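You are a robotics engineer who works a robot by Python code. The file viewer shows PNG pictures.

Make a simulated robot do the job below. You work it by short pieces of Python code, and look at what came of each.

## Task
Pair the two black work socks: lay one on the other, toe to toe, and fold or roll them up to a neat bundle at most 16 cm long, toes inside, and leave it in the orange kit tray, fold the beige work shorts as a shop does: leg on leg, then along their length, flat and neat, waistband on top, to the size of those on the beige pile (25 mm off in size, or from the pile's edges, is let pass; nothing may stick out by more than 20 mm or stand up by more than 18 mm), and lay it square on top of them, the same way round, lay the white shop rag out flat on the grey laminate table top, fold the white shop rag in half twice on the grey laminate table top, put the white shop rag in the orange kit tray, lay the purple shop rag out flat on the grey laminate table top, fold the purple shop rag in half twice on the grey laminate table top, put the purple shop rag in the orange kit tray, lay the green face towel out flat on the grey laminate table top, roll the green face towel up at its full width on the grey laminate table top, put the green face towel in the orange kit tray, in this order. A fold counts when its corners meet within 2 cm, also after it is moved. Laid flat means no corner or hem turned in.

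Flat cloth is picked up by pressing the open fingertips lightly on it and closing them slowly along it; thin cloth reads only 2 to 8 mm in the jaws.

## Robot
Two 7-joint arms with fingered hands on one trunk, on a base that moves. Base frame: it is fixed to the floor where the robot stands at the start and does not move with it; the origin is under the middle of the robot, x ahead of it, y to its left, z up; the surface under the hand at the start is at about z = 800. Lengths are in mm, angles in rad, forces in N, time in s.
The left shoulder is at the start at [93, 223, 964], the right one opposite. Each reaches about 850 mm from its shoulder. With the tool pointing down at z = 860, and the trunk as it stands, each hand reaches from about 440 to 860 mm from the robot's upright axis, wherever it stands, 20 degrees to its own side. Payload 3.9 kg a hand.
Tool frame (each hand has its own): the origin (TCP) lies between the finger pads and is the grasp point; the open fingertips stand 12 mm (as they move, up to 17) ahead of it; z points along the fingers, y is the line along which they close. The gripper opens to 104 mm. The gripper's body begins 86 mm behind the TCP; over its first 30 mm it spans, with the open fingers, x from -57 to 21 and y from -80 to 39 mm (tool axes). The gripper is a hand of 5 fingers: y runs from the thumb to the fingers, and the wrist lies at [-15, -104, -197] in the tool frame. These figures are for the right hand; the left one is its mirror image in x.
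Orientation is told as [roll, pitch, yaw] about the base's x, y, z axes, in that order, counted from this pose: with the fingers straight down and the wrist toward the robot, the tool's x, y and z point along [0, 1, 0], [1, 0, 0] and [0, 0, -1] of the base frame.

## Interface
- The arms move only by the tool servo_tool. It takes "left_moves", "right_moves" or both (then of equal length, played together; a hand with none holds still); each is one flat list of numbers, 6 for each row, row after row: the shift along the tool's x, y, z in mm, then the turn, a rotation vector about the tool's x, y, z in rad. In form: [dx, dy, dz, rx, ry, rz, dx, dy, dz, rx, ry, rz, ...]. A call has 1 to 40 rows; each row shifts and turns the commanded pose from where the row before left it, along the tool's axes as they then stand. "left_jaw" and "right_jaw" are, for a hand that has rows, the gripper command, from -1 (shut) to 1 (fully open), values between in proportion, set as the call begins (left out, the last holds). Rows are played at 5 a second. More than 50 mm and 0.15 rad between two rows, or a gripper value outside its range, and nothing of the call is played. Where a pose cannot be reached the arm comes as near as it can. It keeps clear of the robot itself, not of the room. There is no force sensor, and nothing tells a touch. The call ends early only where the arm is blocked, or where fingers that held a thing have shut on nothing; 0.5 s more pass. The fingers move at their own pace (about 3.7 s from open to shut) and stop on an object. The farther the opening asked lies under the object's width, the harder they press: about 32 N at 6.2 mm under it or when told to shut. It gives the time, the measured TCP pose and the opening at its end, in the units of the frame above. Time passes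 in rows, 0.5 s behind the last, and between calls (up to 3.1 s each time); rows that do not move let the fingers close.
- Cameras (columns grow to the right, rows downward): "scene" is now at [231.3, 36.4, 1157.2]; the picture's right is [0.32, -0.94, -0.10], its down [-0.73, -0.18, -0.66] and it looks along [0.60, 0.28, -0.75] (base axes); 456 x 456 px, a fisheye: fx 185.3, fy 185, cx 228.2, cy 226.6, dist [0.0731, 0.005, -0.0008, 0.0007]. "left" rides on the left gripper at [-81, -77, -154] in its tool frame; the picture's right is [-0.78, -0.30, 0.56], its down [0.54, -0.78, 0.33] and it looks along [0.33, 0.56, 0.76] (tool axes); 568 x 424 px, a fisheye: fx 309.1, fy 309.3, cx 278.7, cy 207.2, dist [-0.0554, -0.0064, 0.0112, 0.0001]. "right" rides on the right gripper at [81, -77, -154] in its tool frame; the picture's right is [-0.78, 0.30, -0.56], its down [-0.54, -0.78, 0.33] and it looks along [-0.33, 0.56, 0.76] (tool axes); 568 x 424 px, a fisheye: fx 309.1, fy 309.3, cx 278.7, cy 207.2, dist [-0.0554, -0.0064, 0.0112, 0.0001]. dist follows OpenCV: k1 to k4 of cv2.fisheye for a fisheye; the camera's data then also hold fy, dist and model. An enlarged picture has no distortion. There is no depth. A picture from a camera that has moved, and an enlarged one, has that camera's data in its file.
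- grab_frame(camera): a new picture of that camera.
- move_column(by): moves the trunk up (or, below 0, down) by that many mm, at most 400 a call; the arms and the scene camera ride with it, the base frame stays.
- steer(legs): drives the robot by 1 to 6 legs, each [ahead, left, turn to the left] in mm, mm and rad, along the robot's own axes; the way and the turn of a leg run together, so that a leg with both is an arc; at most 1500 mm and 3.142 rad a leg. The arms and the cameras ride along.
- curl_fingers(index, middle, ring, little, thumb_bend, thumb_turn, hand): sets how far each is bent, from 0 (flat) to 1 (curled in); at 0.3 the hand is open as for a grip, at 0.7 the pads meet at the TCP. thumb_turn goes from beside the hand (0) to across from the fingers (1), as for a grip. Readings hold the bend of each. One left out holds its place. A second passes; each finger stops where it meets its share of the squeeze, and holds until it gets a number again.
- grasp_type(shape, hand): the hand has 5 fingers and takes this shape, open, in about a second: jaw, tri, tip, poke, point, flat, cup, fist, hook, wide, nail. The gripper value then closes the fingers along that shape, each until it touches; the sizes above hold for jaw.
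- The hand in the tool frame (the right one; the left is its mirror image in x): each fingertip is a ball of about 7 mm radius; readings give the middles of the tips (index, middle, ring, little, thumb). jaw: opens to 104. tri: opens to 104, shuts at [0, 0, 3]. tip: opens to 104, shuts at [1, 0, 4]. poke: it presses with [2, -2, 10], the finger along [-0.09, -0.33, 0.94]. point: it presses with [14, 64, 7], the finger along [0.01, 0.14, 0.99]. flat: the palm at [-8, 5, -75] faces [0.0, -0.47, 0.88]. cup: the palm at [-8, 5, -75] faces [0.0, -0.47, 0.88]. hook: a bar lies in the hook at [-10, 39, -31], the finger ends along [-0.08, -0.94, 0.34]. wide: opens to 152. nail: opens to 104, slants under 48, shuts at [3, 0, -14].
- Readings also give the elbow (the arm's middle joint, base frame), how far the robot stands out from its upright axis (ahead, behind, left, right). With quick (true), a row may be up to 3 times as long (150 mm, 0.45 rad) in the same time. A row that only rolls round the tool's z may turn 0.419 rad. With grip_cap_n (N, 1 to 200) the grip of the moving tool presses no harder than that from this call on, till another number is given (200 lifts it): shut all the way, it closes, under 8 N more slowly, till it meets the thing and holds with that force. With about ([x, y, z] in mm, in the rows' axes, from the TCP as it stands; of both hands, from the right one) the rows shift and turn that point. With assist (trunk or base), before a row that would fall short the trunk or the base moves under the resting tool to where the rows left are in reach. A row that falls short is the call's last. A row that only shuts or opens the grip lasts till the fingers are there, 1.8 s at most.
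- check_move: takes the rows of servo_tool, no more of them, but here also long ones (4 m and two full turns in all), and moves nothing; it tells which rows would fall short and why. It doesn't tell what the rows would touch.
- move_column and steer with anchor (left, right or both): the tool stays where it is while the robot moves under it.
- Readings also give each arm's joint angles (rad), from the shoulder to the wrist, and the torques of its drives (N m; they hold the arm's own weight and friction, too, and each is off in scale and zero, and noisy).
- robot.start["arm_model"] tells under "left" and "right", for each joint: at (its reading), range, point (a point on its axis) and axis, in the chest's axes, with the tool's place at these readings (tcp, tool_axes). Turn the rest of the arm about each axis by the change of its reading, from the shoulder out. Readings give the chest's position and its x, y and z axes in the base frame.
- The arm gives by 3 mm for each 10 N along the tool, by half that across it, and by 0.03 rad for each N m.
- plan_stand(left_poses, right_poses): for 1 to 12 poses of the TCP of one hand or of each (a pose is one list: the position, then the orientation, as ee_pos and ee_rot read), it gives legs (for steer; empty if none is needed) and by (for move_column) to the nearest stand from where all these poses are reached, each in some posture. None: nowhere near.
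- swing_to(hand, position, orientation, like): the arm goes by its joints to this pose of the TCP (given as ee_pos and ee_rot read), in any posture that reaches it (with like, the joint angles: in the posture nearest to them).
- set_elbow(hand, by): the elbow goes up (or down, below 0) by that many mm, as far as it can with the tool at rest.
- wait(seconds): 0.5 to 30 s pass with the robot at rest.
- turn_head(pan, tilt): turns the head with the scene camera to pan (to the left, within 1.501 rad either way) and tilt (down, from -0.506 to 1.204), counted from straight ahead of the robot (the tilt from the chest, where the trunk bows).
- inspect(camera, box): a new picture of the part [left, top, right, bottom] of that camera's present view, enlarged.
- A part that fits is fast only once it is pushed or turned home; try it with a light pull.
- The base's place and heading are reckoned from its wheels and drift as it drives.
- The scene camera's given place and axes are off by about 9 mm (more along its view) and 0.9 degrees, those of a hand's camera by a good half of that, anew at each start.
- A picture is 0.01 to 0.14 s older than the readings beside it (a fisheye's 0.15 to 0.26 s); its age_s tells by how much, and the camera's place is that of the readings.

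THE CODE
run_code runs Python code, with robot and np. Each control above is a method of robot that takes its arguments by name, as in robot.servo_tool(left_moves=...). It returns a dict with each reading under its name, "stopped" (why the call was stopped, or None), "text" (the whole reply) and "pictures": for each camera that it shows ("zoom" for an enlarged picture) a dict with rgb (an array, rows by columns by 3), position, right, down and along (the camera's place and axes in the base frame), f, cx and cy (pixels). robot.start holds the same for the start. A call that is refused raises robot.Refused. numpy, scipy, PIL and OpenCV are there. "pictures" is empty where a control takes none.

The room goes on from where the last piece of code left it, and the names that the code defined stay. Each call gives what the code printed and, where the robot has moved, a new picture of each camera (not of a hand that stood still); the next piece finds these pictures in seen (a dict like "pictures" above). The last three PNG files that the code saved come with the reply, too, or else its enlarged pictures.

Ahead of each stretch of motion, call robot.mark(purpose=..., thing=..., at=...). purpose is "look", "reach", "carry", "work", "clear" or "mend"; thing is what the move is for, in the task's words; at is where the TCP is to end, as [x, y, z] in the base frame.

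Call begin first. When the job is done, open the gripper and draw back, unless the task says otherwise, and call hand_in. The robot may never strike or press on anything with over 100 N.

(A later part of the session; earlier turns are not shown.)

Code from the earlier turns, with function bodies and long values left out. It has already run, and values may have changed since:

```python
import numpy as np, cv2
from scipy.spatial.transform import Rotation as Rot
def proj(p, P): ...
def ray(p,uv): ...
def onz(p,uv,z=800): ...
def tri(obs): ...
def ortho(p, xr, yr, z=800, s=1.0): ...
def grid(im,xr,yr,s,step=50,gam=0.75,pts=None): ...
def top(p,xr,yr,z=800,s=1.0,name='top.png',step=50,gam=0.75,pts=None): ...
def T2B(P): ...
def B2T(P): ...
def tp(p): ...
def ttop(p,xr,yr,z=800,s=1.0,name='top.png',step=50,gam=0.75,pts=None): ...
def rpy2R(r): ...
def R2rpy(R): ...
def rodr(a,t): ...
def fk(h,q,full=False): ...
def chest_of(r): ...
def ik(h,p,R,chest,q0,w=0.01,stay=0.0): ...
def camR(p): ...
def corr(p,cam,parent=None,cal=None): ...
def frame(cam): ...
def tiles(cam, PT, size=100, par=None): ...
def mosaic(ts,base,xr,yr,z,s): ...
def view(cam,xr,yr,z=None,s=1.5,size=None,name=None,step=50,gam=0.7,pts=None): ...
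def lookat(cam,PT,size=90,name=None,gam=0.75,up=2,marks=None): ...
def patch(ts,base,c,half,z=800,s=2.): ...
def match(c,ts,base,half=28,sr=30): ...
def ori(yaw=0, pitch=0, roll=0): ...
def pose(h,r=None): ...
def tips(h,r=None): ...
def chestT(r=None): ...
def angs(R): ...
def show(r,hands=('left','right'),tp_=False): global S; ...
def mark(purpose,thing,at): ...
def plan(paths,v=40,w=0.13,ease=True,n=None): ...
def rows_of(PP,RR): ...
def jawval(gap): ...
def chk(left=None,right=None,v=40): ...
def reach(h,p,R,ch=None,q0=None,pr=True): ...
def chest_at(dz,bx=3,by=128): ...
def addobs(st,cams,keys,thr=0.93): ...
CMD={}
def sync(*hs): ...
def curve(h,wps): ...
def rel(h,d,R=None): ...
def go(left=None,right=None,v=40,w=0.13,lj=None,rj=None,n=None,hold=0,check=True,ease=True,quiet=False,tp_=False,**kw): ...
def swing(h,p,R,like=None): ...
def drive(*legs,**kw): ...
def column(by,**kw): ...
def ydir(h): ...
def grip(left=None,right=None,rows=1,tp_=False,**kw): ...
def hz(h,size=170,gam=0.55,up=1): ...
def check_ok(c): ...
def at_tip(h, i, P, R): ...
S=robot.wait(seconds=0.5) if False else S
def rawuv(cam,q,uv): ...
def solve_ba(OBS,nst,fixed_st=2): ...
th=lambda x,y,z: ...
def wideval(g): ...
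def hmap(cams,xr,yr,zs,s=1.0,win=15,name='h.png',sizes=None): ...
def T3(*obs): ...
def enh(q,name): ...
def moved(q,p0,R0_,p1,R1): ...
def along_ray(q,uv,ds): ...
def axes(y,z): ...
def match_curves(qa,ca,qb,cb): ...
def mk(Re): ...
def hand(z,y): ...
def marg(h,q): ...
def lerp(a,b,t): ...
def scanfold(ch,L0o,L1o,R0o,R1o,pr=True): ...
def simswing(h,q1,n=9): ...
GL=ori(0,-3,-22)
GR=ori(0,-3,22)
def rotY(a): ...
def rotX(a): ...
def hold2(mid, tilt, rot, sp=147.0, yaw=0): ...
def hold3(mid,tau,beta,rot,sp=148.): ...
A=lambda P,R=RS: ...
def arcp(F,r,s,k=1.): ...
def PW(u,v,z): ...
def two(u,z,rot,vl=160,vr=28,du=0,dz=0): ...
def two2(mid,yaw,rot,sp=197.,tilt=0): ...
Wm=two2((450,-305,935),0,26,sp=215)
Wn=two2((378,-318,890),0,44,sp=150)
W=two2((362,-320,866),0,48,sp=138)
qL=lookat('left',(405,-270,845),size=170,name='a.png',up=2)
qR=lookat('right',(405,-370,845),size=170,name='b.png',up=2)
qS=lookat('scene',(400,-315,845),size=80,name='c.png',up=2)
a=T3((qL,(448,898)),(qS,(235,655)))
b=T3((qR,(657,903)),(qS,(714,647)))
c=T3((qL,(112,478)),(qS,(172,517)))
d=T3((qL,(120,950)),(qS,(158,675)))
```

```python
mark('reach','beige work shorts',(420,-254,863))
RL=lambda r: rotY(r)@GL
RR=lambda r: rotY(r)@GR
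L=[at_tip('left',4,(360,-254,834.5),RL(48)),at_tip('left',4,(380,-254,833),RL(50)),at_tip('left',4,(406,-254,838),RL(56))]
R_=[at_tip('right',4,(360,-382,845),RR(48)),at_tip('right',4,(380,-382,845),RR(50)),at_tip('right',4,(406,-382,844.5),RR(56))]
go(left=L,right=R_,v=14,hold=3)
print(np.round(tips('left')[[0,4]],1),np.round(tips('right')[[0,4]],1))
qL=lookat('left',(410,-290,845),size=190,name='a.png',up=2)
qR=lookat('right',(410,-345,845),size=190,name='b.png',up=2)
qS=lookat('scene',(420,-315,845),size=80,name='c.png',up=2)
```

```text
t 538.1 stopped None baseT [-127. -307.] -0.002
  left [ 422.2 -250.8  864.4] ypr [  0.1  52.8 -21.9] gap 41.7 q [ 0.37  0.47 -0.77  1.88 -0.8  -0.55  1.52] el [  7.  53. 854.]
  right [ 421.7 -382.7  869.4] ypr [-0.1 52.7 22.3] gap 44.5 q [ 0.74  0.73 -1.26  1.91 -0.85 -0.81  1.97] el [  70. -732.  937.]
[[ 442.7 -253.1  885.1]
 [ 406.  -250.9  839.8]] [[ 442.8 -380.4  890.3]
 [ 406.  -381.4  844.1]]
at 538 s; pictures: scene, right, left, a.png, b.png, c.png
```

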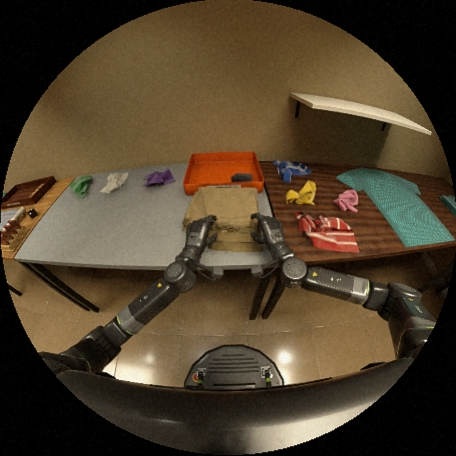

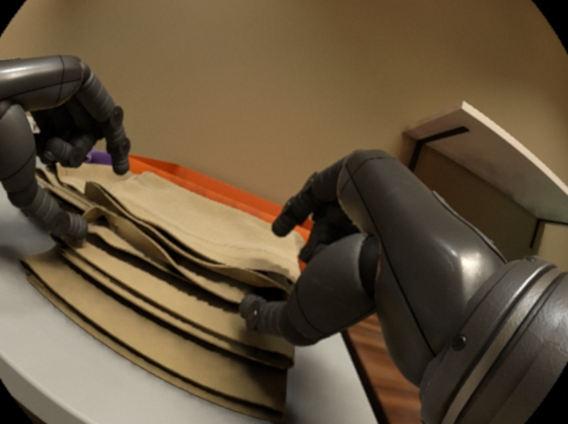

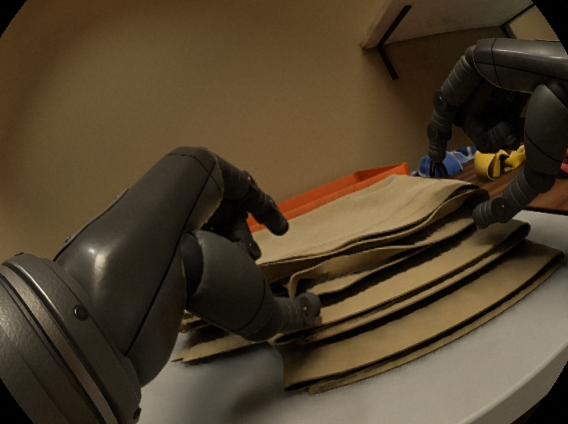

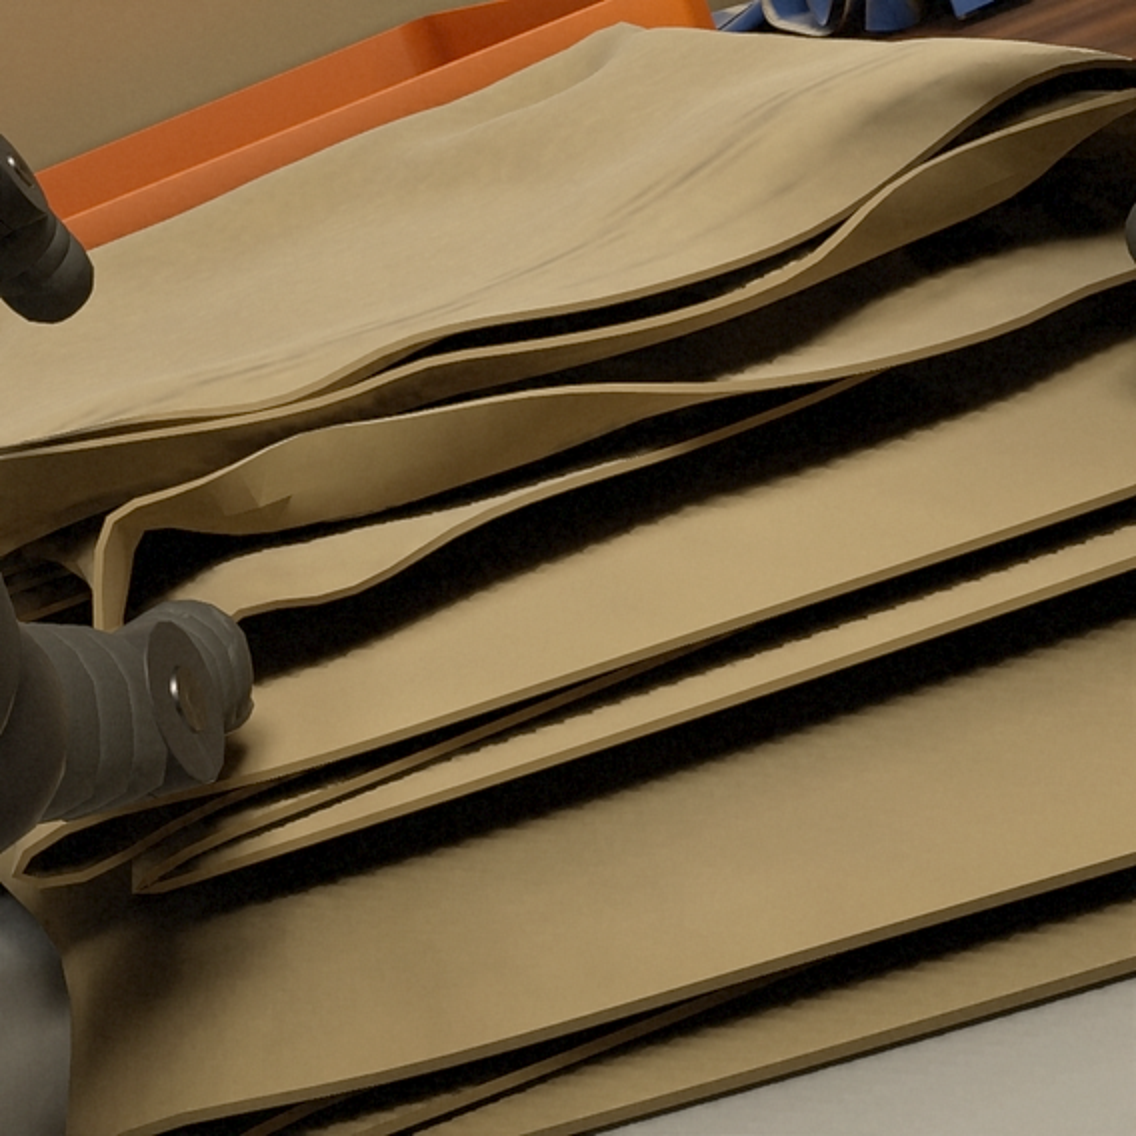

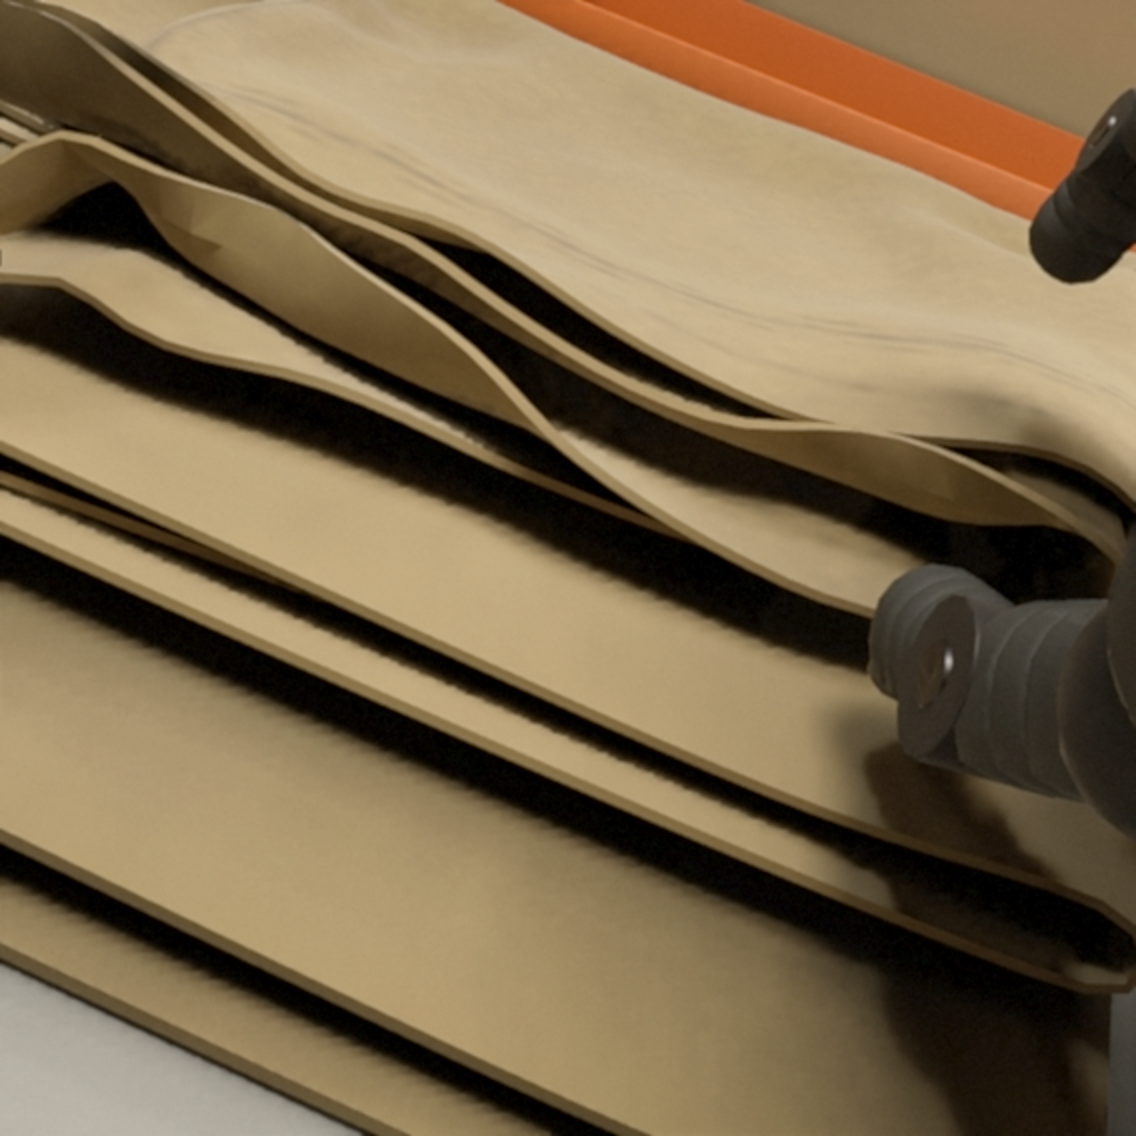

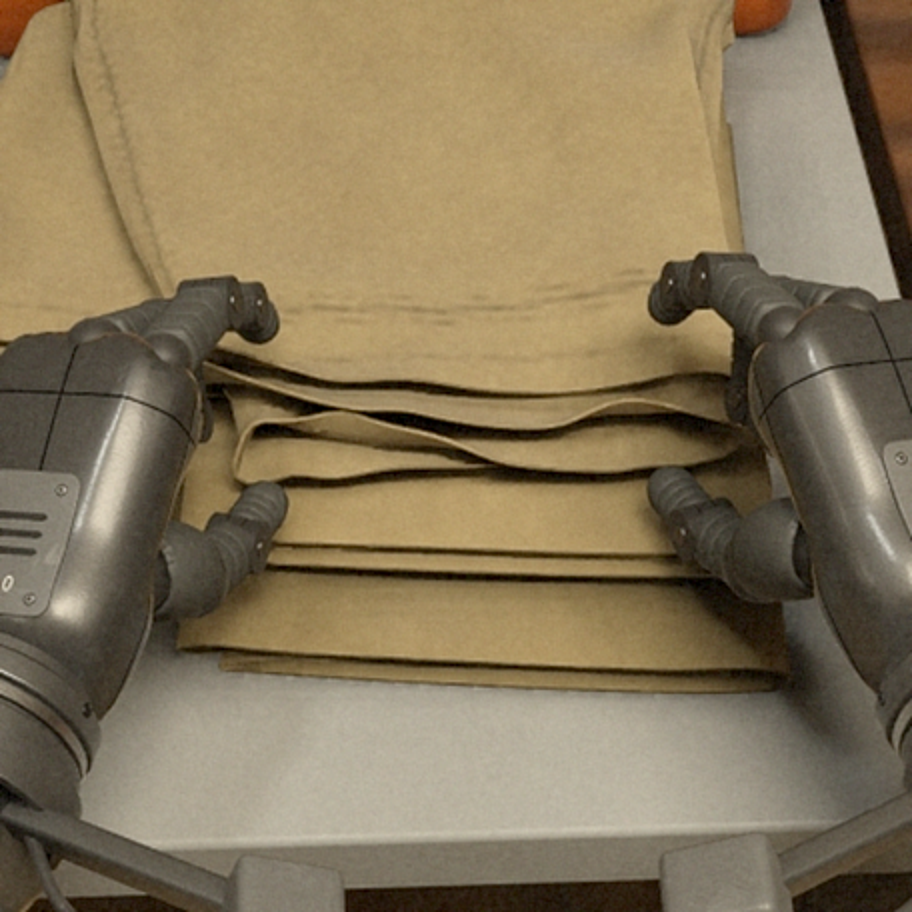

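```python
print('upper edge L',T3((qL,(400,753)),(qS,(330,547))))
print('upper edge R',T3((qR,(700,765)),(qS,(620,554))))
print('lower edge L',T3((qL,(500,1025)),(qS,(330,655))))
print('lower edge R',T3((qR,(400,1025)),(qS,(560,665))))
print('upper left corner', onz(qL,(22,868),825), 'right', onz(qR,(1125,935),825))
print('low corner',T3((qL,(235,618)),(qS,(293,478))))
v1=view('scene',(300,720),(-470,-60),z=826,s=2,name='a.png')
v2=view('scene',(300,720),(-470,-60),z=812,s=2,name='b.png')
q=lookat('scene',(520,-280,840),size=130,name='c.png',up=2)
print(S['left_joint_torques'] if 'left_joint_torques' in S else [k for k in S.keys()])
```

```text
[ 403.2 -270.9  822.3] [1. 1.]
upper edge L [ 403.16 -270.92  822.3 ]
[ 396.5 -363.4  822.7] [1.3 1.3]
upper edge R [ 396.53 -363.36  822.7 ]
[ 368.3 -269.6  812.1] [2.3 2.3]
lower edge L [ 368.3  -269.57  812.1 ]
[ 370.3 -345.1  801.2] [0.7 0.7]
lower edge R [ 370.35 -345.05  801.17]
upper left corner [ 405.61 -222.62  825.  ] right [ 390.6  -413.31  825.  ]
[ 418.3 -259.1  838.9] [1.5 1.5]
low corner [ 418.33 -259.07  838.88]
['stopped', 'text', 'time', 'left_ee_pos', 'left_ee_rot', 'left_finger_gap', 'left_shape', 'left_bend', 'left_fingertips', 'left_joint angles', 'left_joint torques', 'left_elbow', 'right_ee_pos', 'right_ee_rot', 'right_finger_gap', 'right_shape', 'right_bend', 'right_fingertips', 'right_joint angles', 'right_joint torques', 'right_elbow', "left joints allow a turn about the tool's z of", "right joints allow a turn about the tool's z of", 'trunk travel left (down, up)', 'robot x, y, heading', 'stands out', 'chest position', 'chest axes', 'head pan, tilt', 'pictures']
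at 538 s; pictures: a.png, b.png, c.png
```

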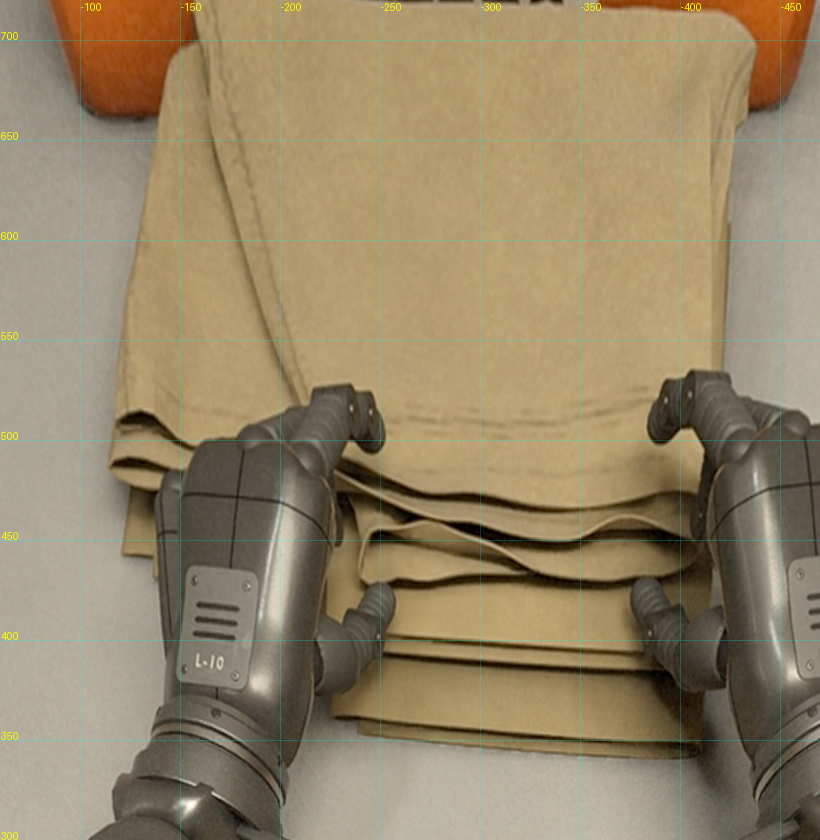

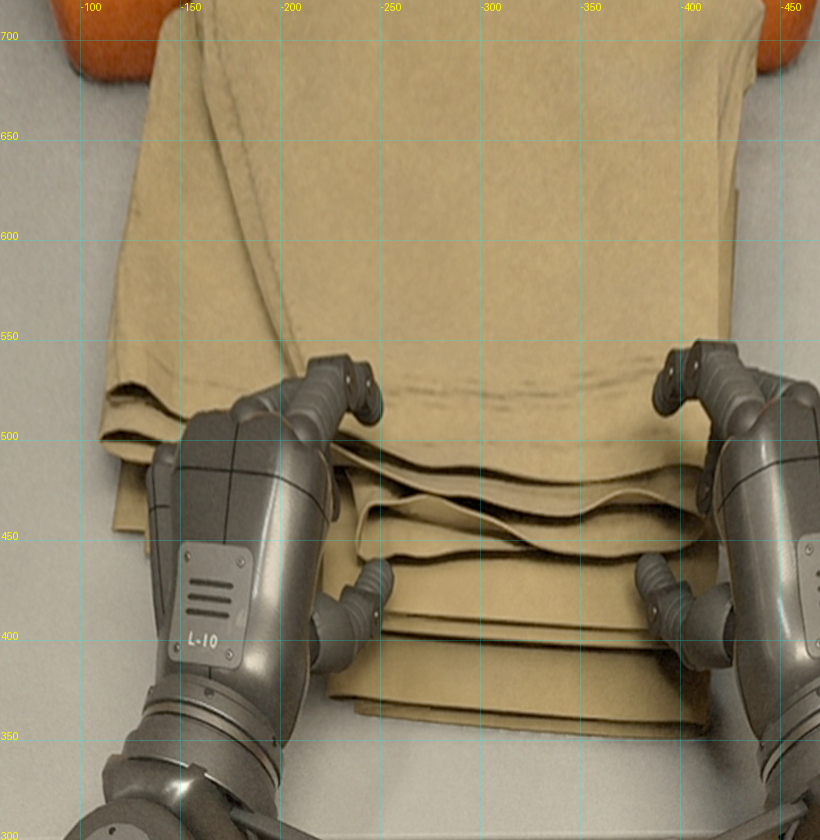

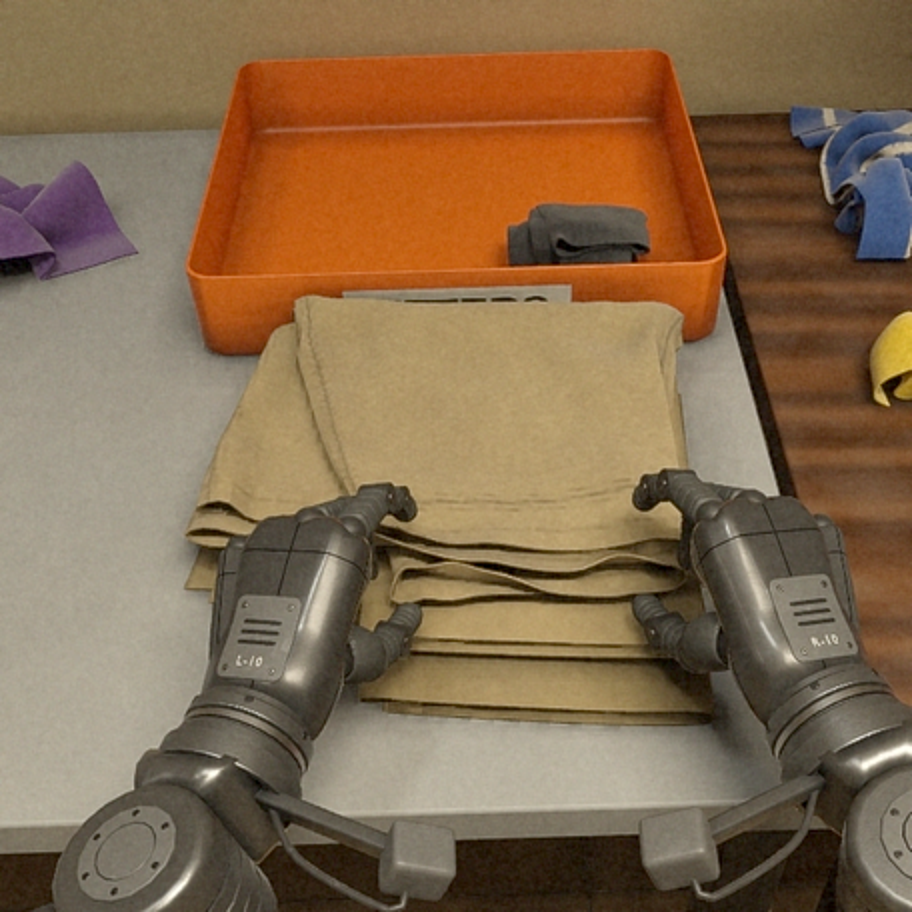

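```python
mark('mend','beige pile',(409,-252,861))
tl=np.array(CMD['left'][0])+CMD['left'][1]@np.array([-0.5,-30.5,3.4]); print(tl)
def thL(P,r=56): 
    R=RL(r); return (np.array(P,float)-R@np.array([-0.5,-30,3.4]),R)
def thR(P,r=56): 
    R=RR(r); return (np.array(P,float)-R@np.array([0.5,-30,3.4]),R)
L=[thL((408,-253,841)),thL((409,-253,836)),thL((393,-253,836))]
R_=[thR((405,-382,842)),thR((404,-382,836)),thR((391,-382,836))]
go(left=L,right=R_,v=6,hold=2)
print(np.round(tips('left')[[0,4]],1),np.round(tips('right')[[0,4]],1))
v1=view('scene',(300,720),(-470,-60),z=826,s=2,name='a.png')
```

```text
[ 406. -254.  838.]
t 540.5 stopped None baseT [-127. -307.] -0.002
  left [ 409.4 -250.3  861.7] ypr [  0.1  52.9 -21.8] gap 43.1 q [ 0.33  0.47 -0.76  1.91 -0.82 -0.55  1.51] el [ -4.  54. 850.]
  right [ 405.8 -382.9  861.9] ypr [-0.  52.6 22.2] gap 47.0 q [ 0.7   0.74 -1.26  1.94 -0.89 -0.83  1.97] el [  60. -735.  932.]
[[ 429.9 -252.6  882.4]
 [ 393.5 -252.3  835.7]] [[ 427.  -380.6  882.7]
 [ 387.4 -381.3  832.4]]
at 541 s; pictures: scene, right, left, a.png
```

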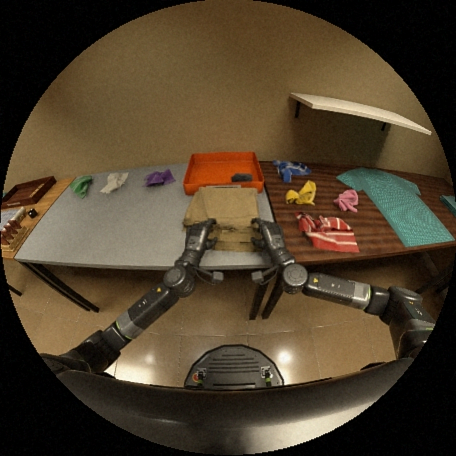

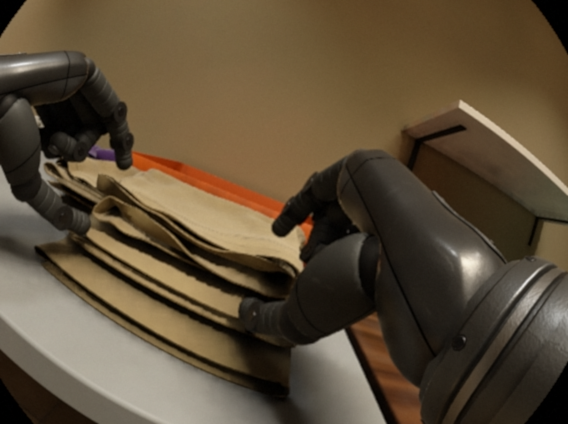

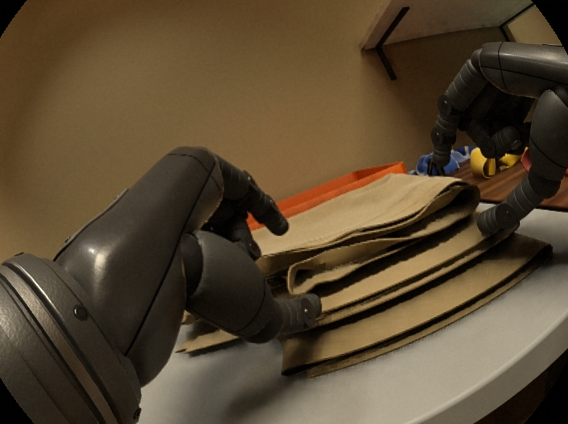

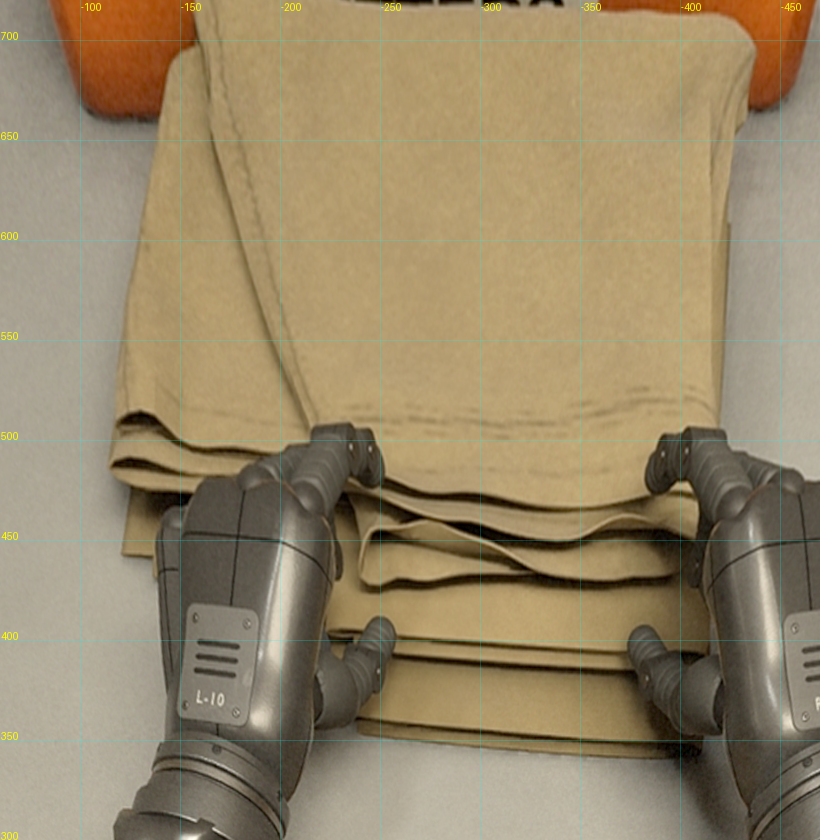

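```python
def dev(h):
    p,R=pose(h); return np.round(p-np.array(CMD[h][0]),1), np.round(np.degrees(Rot.from_matrix(R@CMD[h][1].T).as_rotvec()),2), S[h+'_finger_gap'], np.round(tips(h)[4],1), np.round(S[h+'_joint torques'],2)
for h in ('left','right'): print(dev(h))
L=[thL((398,-254,843),52),thL((409,-254,841),50),thL((410,-254,831),48)]
R_=[thR((397,-382,845),52),thR((409,-382,843),50),thR((410,-382,832),48)]
go(left=L,right=R_,v=8,hold=2)
for h in ('left','right'): print(dev(h))
qL=lookat('left',(410,-290,835),size=190,name='a.png',up=2)
qR=lookat('right',(410,-345,835),size=190,name='b.png',up=2)
v1=view('scene',(300,720),(-470,-60),z=826,s=2,name='c.png')
```

```text
(array([ 0.7,  1. , -0. ]), array([0.14, 0.12, 0.29]), 43.1, array([ 393.5, -252.3,  835.7]), array([ 9.33,  1.31,  3.26,  7.54, -0.72,  0.48, -0.04]))
(array([-0.9,  0.8,  0.2]), array([0.1 , 0.4 , 0.13]), 47.0, array([ 387.4, -381.3,  832.4]), array([10.03,  3.07,  3.38,  4.23, -0.45, -0.31,  0.08]))
t 542.7 stopped None baseT [-127. -307.] -0.002
  left [ 428.7 -251.7  858.3] ypr [ -0.   45.1 -22.1] gap 41.2 q [ 0.47  0.51 -0.83  1.88 -0.51 -0.65  1.4 ] el [ 33.  64. 870.]
  right [ 429.  -383.6  859. ] ypr [ 0.3 44.9 21.8] gap 41.8 q [ 0.8   0.73 -1.26  1.9  -0.6  -0.79  1.84] el [  81. -732.  947.]
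    left stands off its aim by [-0.4  0.6  4. ]
    right stands off its aim by [-0.1  0.2  3.7]
(array([-0.4,  0.6,  4. ]), array([-0.08, -0.09, -0.09]), 41.2, array([ 411.6, -254.3,  838.4]), array([ 7.68,  1.89,  2.32,  3.23, -0.31, -0.03, -0.27]))
(array([-0.1,  0.2,  3.7]), array([-0.16,  0.08,  0.12]), 41.8, array([ 412.2, -381.4,  838.7]), array([8.92, 2.04, 1.55, 3.29, 0.2 , 0.01, 0.06]))
at 543 s; pictures: scene, right, left, a.png, b.png, c.png
```

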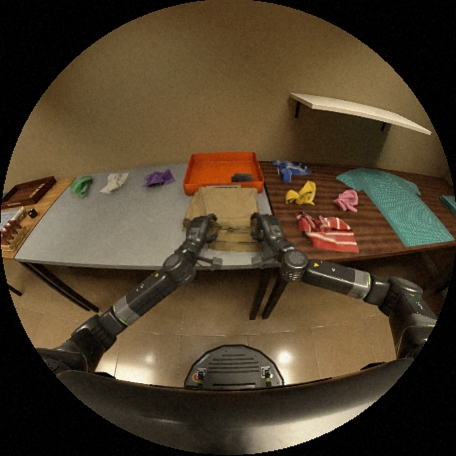

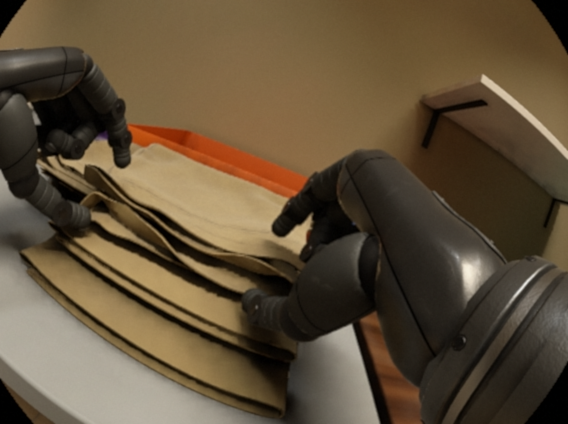

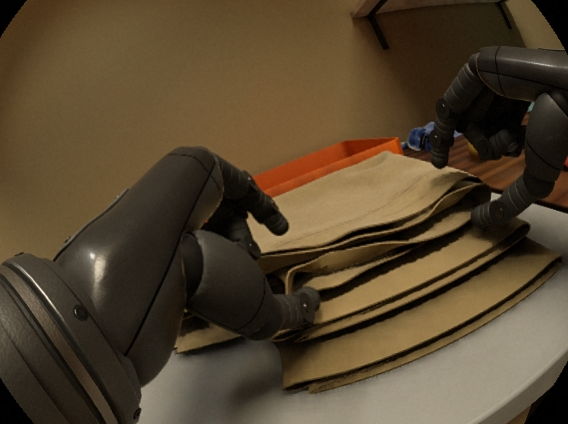

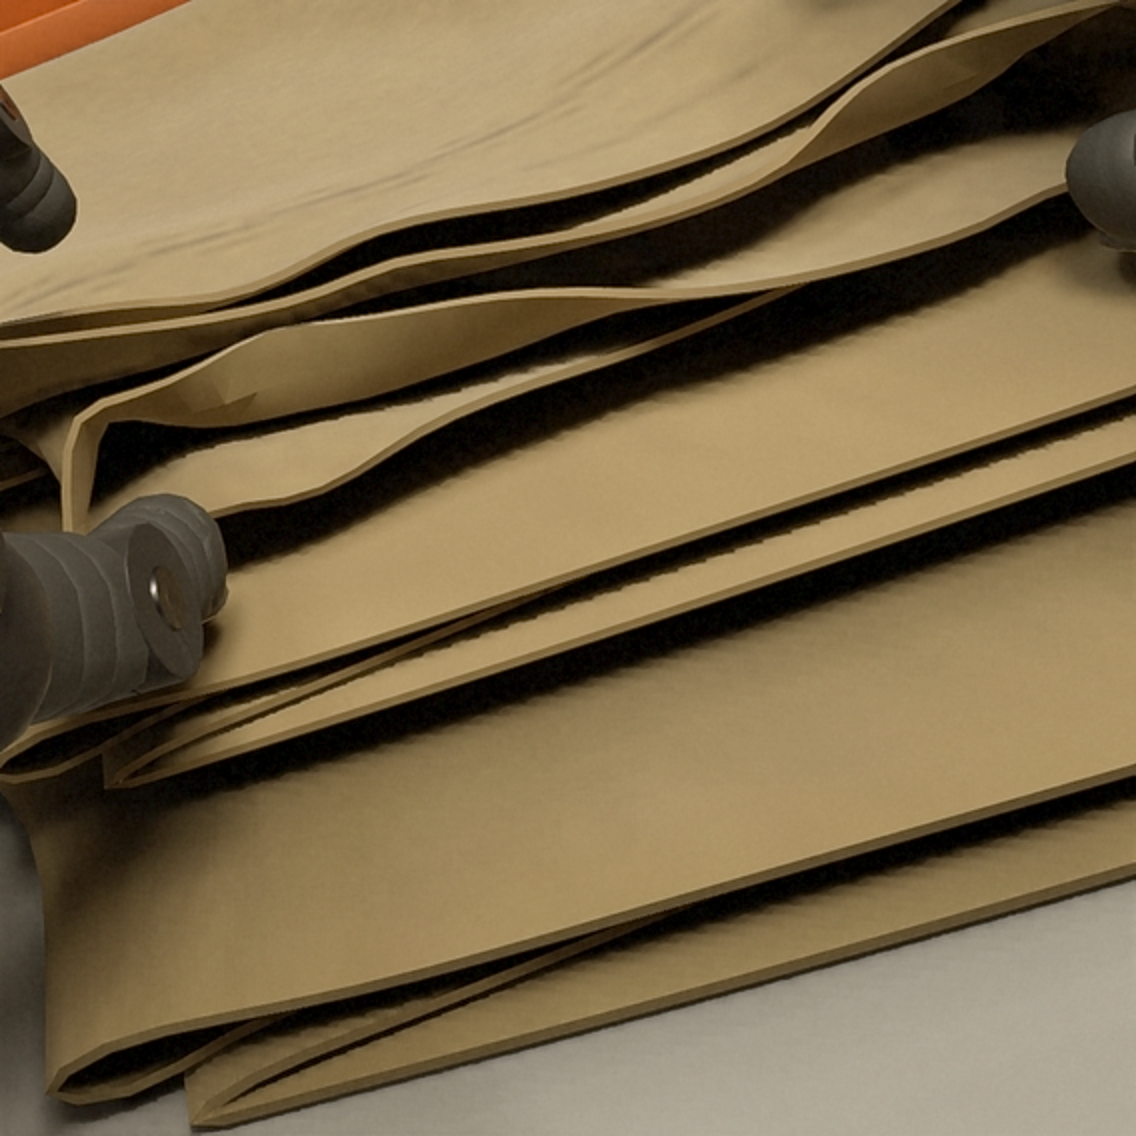

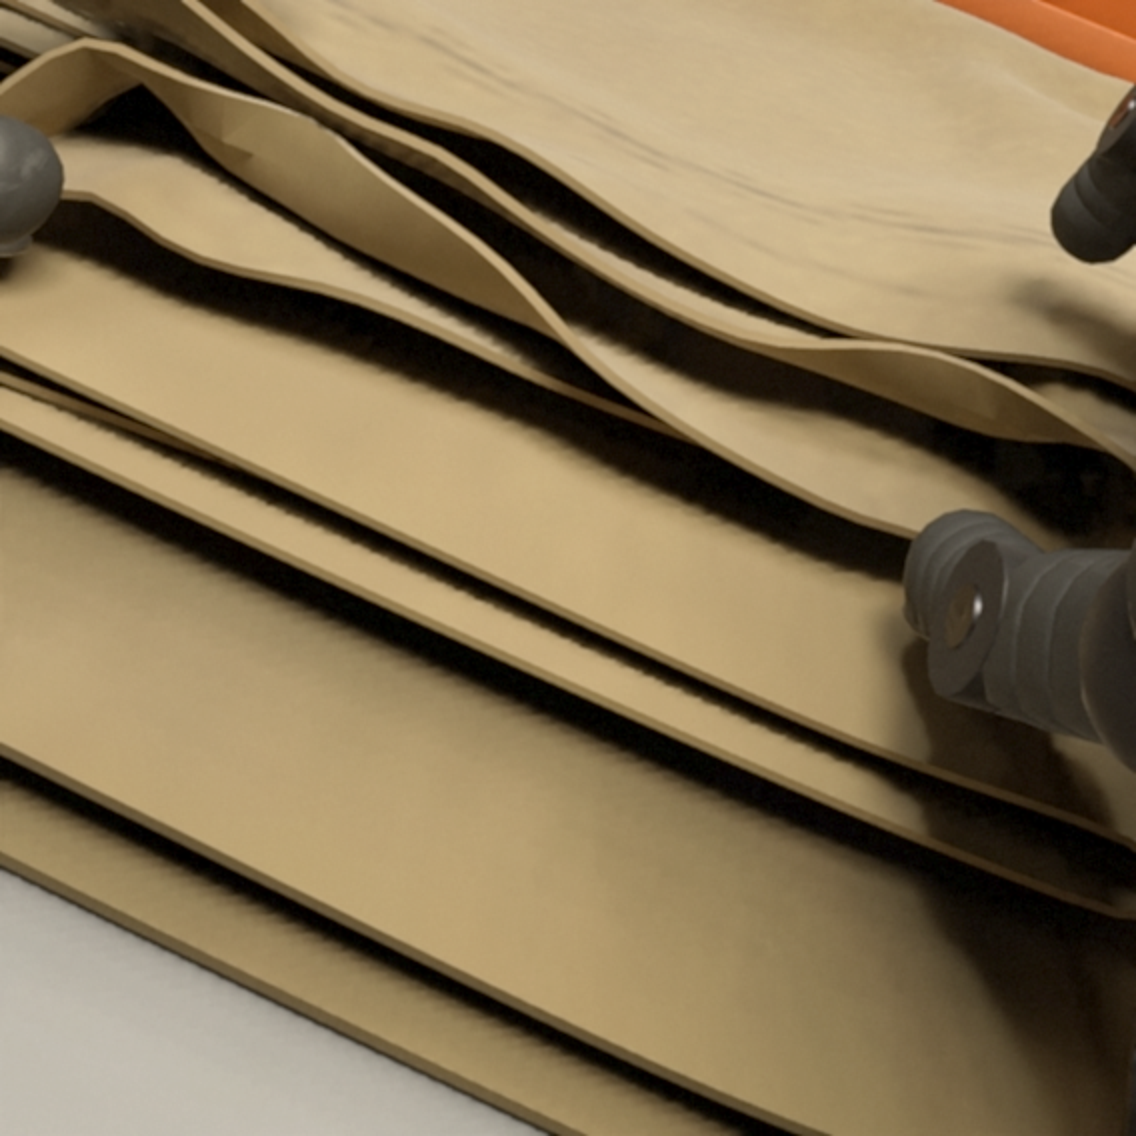

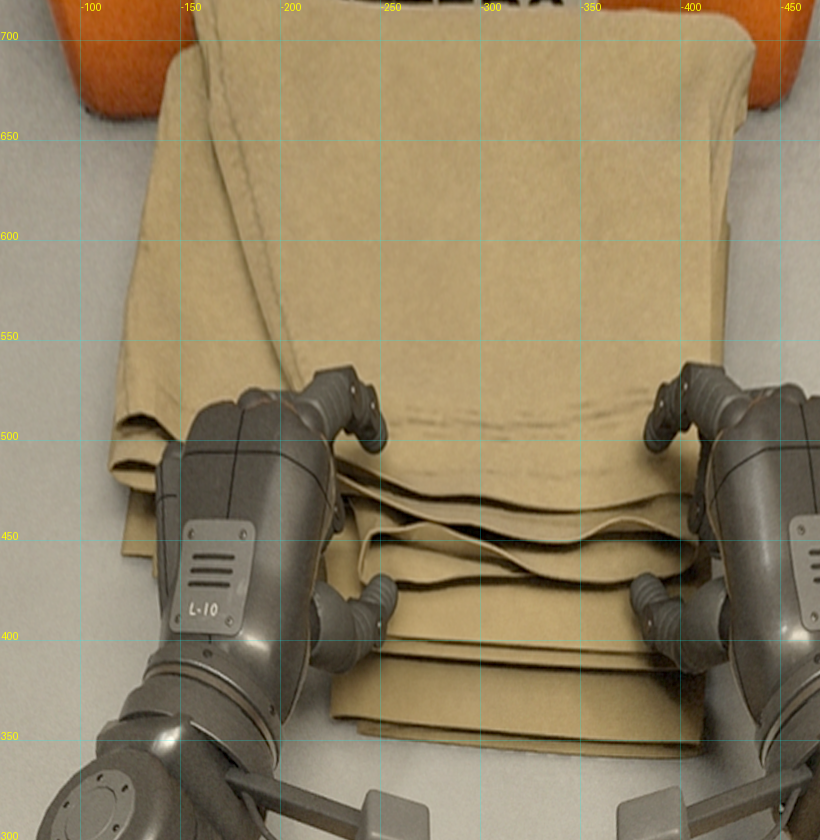

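```python
go(left=[rel('left',(-9,0,0))],right=[rel('right',(-9,0,0))],v=4,hold=2)
for h in ('left','right'): print(dev(h))
v1=view('scene',(300,720),(-470,-60),z=826,s=2,name='c.png')
```

```text
t 544.6 stopped None baseT [-127. -307.] -0.002
  left [ 419.6 -251.1  856.4] ypr [ -0.  45. -22.] gap 52.2 q [ 0.46  0.52 -0.85  1.92 -0.53 -0.67  1.41] el [ 29.  68. 870.]
  right [ 421.1 -382.7  860.8] ypr [-0.  45.3 22.1] gap 45.1 q [ 0.79  0.74 -1.27  1.93 -0.61 -0.81  1.85] el [  78. -735.  947.]
    right stands off its aim by [1.  1.  5.5]
(array([-0.5,  1.2,  2.1]), array([-0.  ,  0.02, -0.  ]), 52.2, array([ 393.2, -251.7,  825.7]), array([ 9.07,  1.77,  2.97,  5.16, -0.37,  0.39, -0.15]))
(array([1. , 1. , 5.5]), array([ 0.08, -0.32,  0.08]), 45.1, array([ 401.8, -381.9,  837.7]), array([ 6.88,  3.38, -0.19,  2.79,  0.58,  0.02, -0.02]))
at 545 s; pictures: scene, right, left, c.png
```

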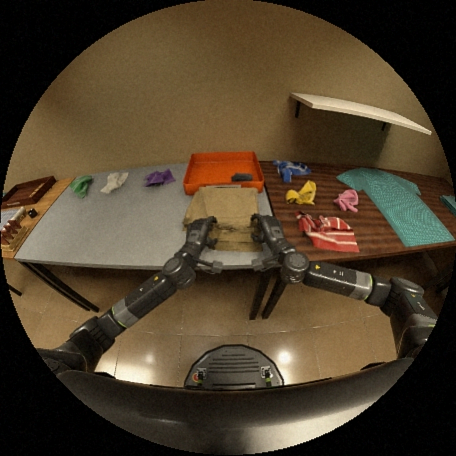

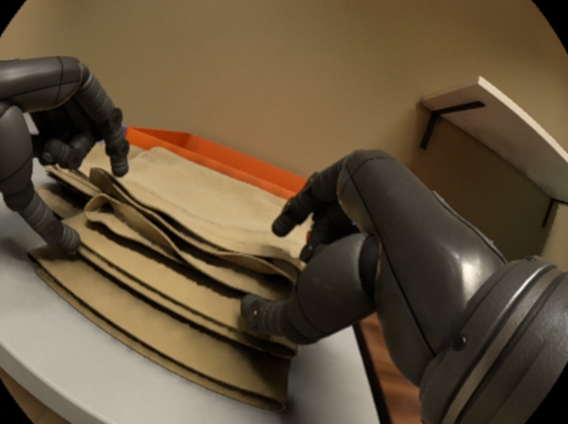

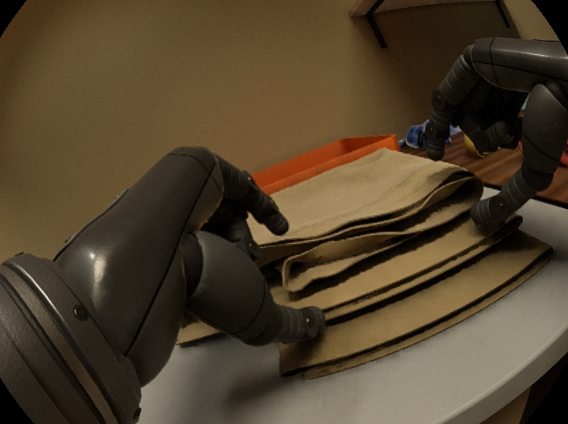

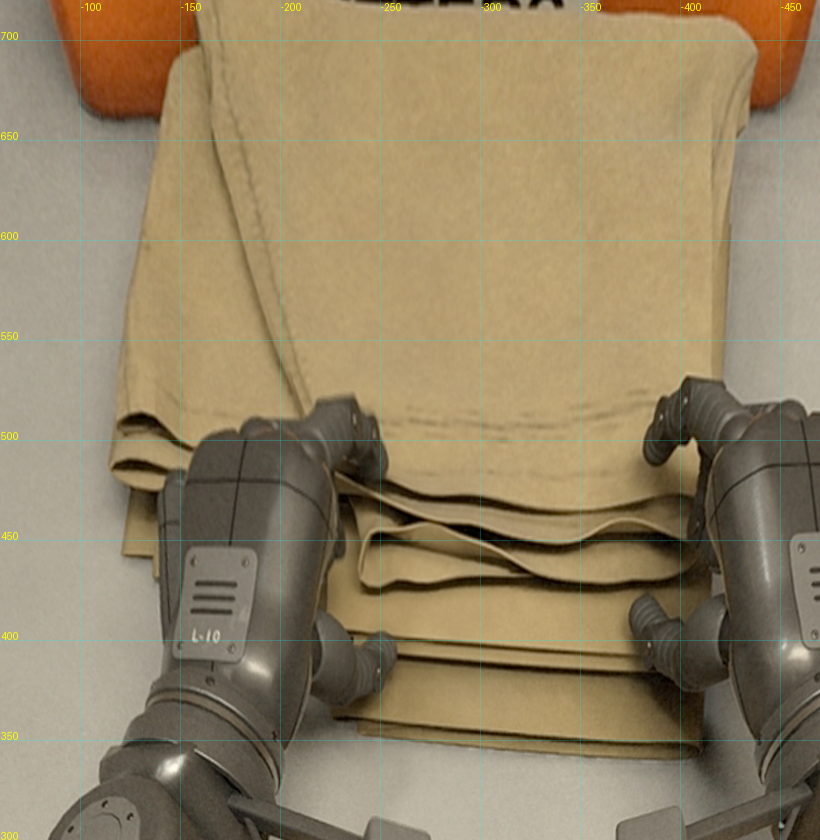

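```python
mark('mend','beige pile',(530,-88,862))
L=[((410,-248,884),RL(44)),((455,-165,915),RL(22)),((520,-95,890),RL(6)),((530,-86,866),RL(3))]
R_=[((410,-386,886),RR(44)),((455,-425,910),RR(22)),((520,-447,890),RR(6)),((530,-450,866),RR(3))]
go(left=L,right=R_,v=36,hold=3)
for h in ('left','right'): print(np.round(tips(h)[[0,4]],1))
v1=view('left',(380,720),(-260,-40),z=824,s=3,name='a.png',step=20)
v2=view('right',(380,720),(-500,-280),z=824,s=3,name='b.png',step=20)
v3=view('scene',(300,720),(-470,-60),z=824,s=2,name='c.png')
```

```text
t 548.4 stopped None baseT [-127. -307.] -0.002
  left [530.2 -84.9 866.6] ypr [ -0.    0.3 -22.2] gap 42.1 q [ 1.12  0.68 -0.94  1.27  1.13 -0.96  0.55] el [ 142.  111. 1014.]
  right [ 530.2 -449.6  866.3] ypr [ 0.2 -0.1 22.1] gap 45.6 q [ 1.4   0.63 -1.46  1.3   1.21 -0.77  0.87] el [ 174. -707. 1072.]
[[559.2 -87.2 862.9]
 [500.5 -85.9 863.1]]
[[ 559.6 -447.1  862.1]
 [ 500.2 -448.8  863.8]]
at 548 s; pictures: scene, right, left, a.png, b.png, c.png
```

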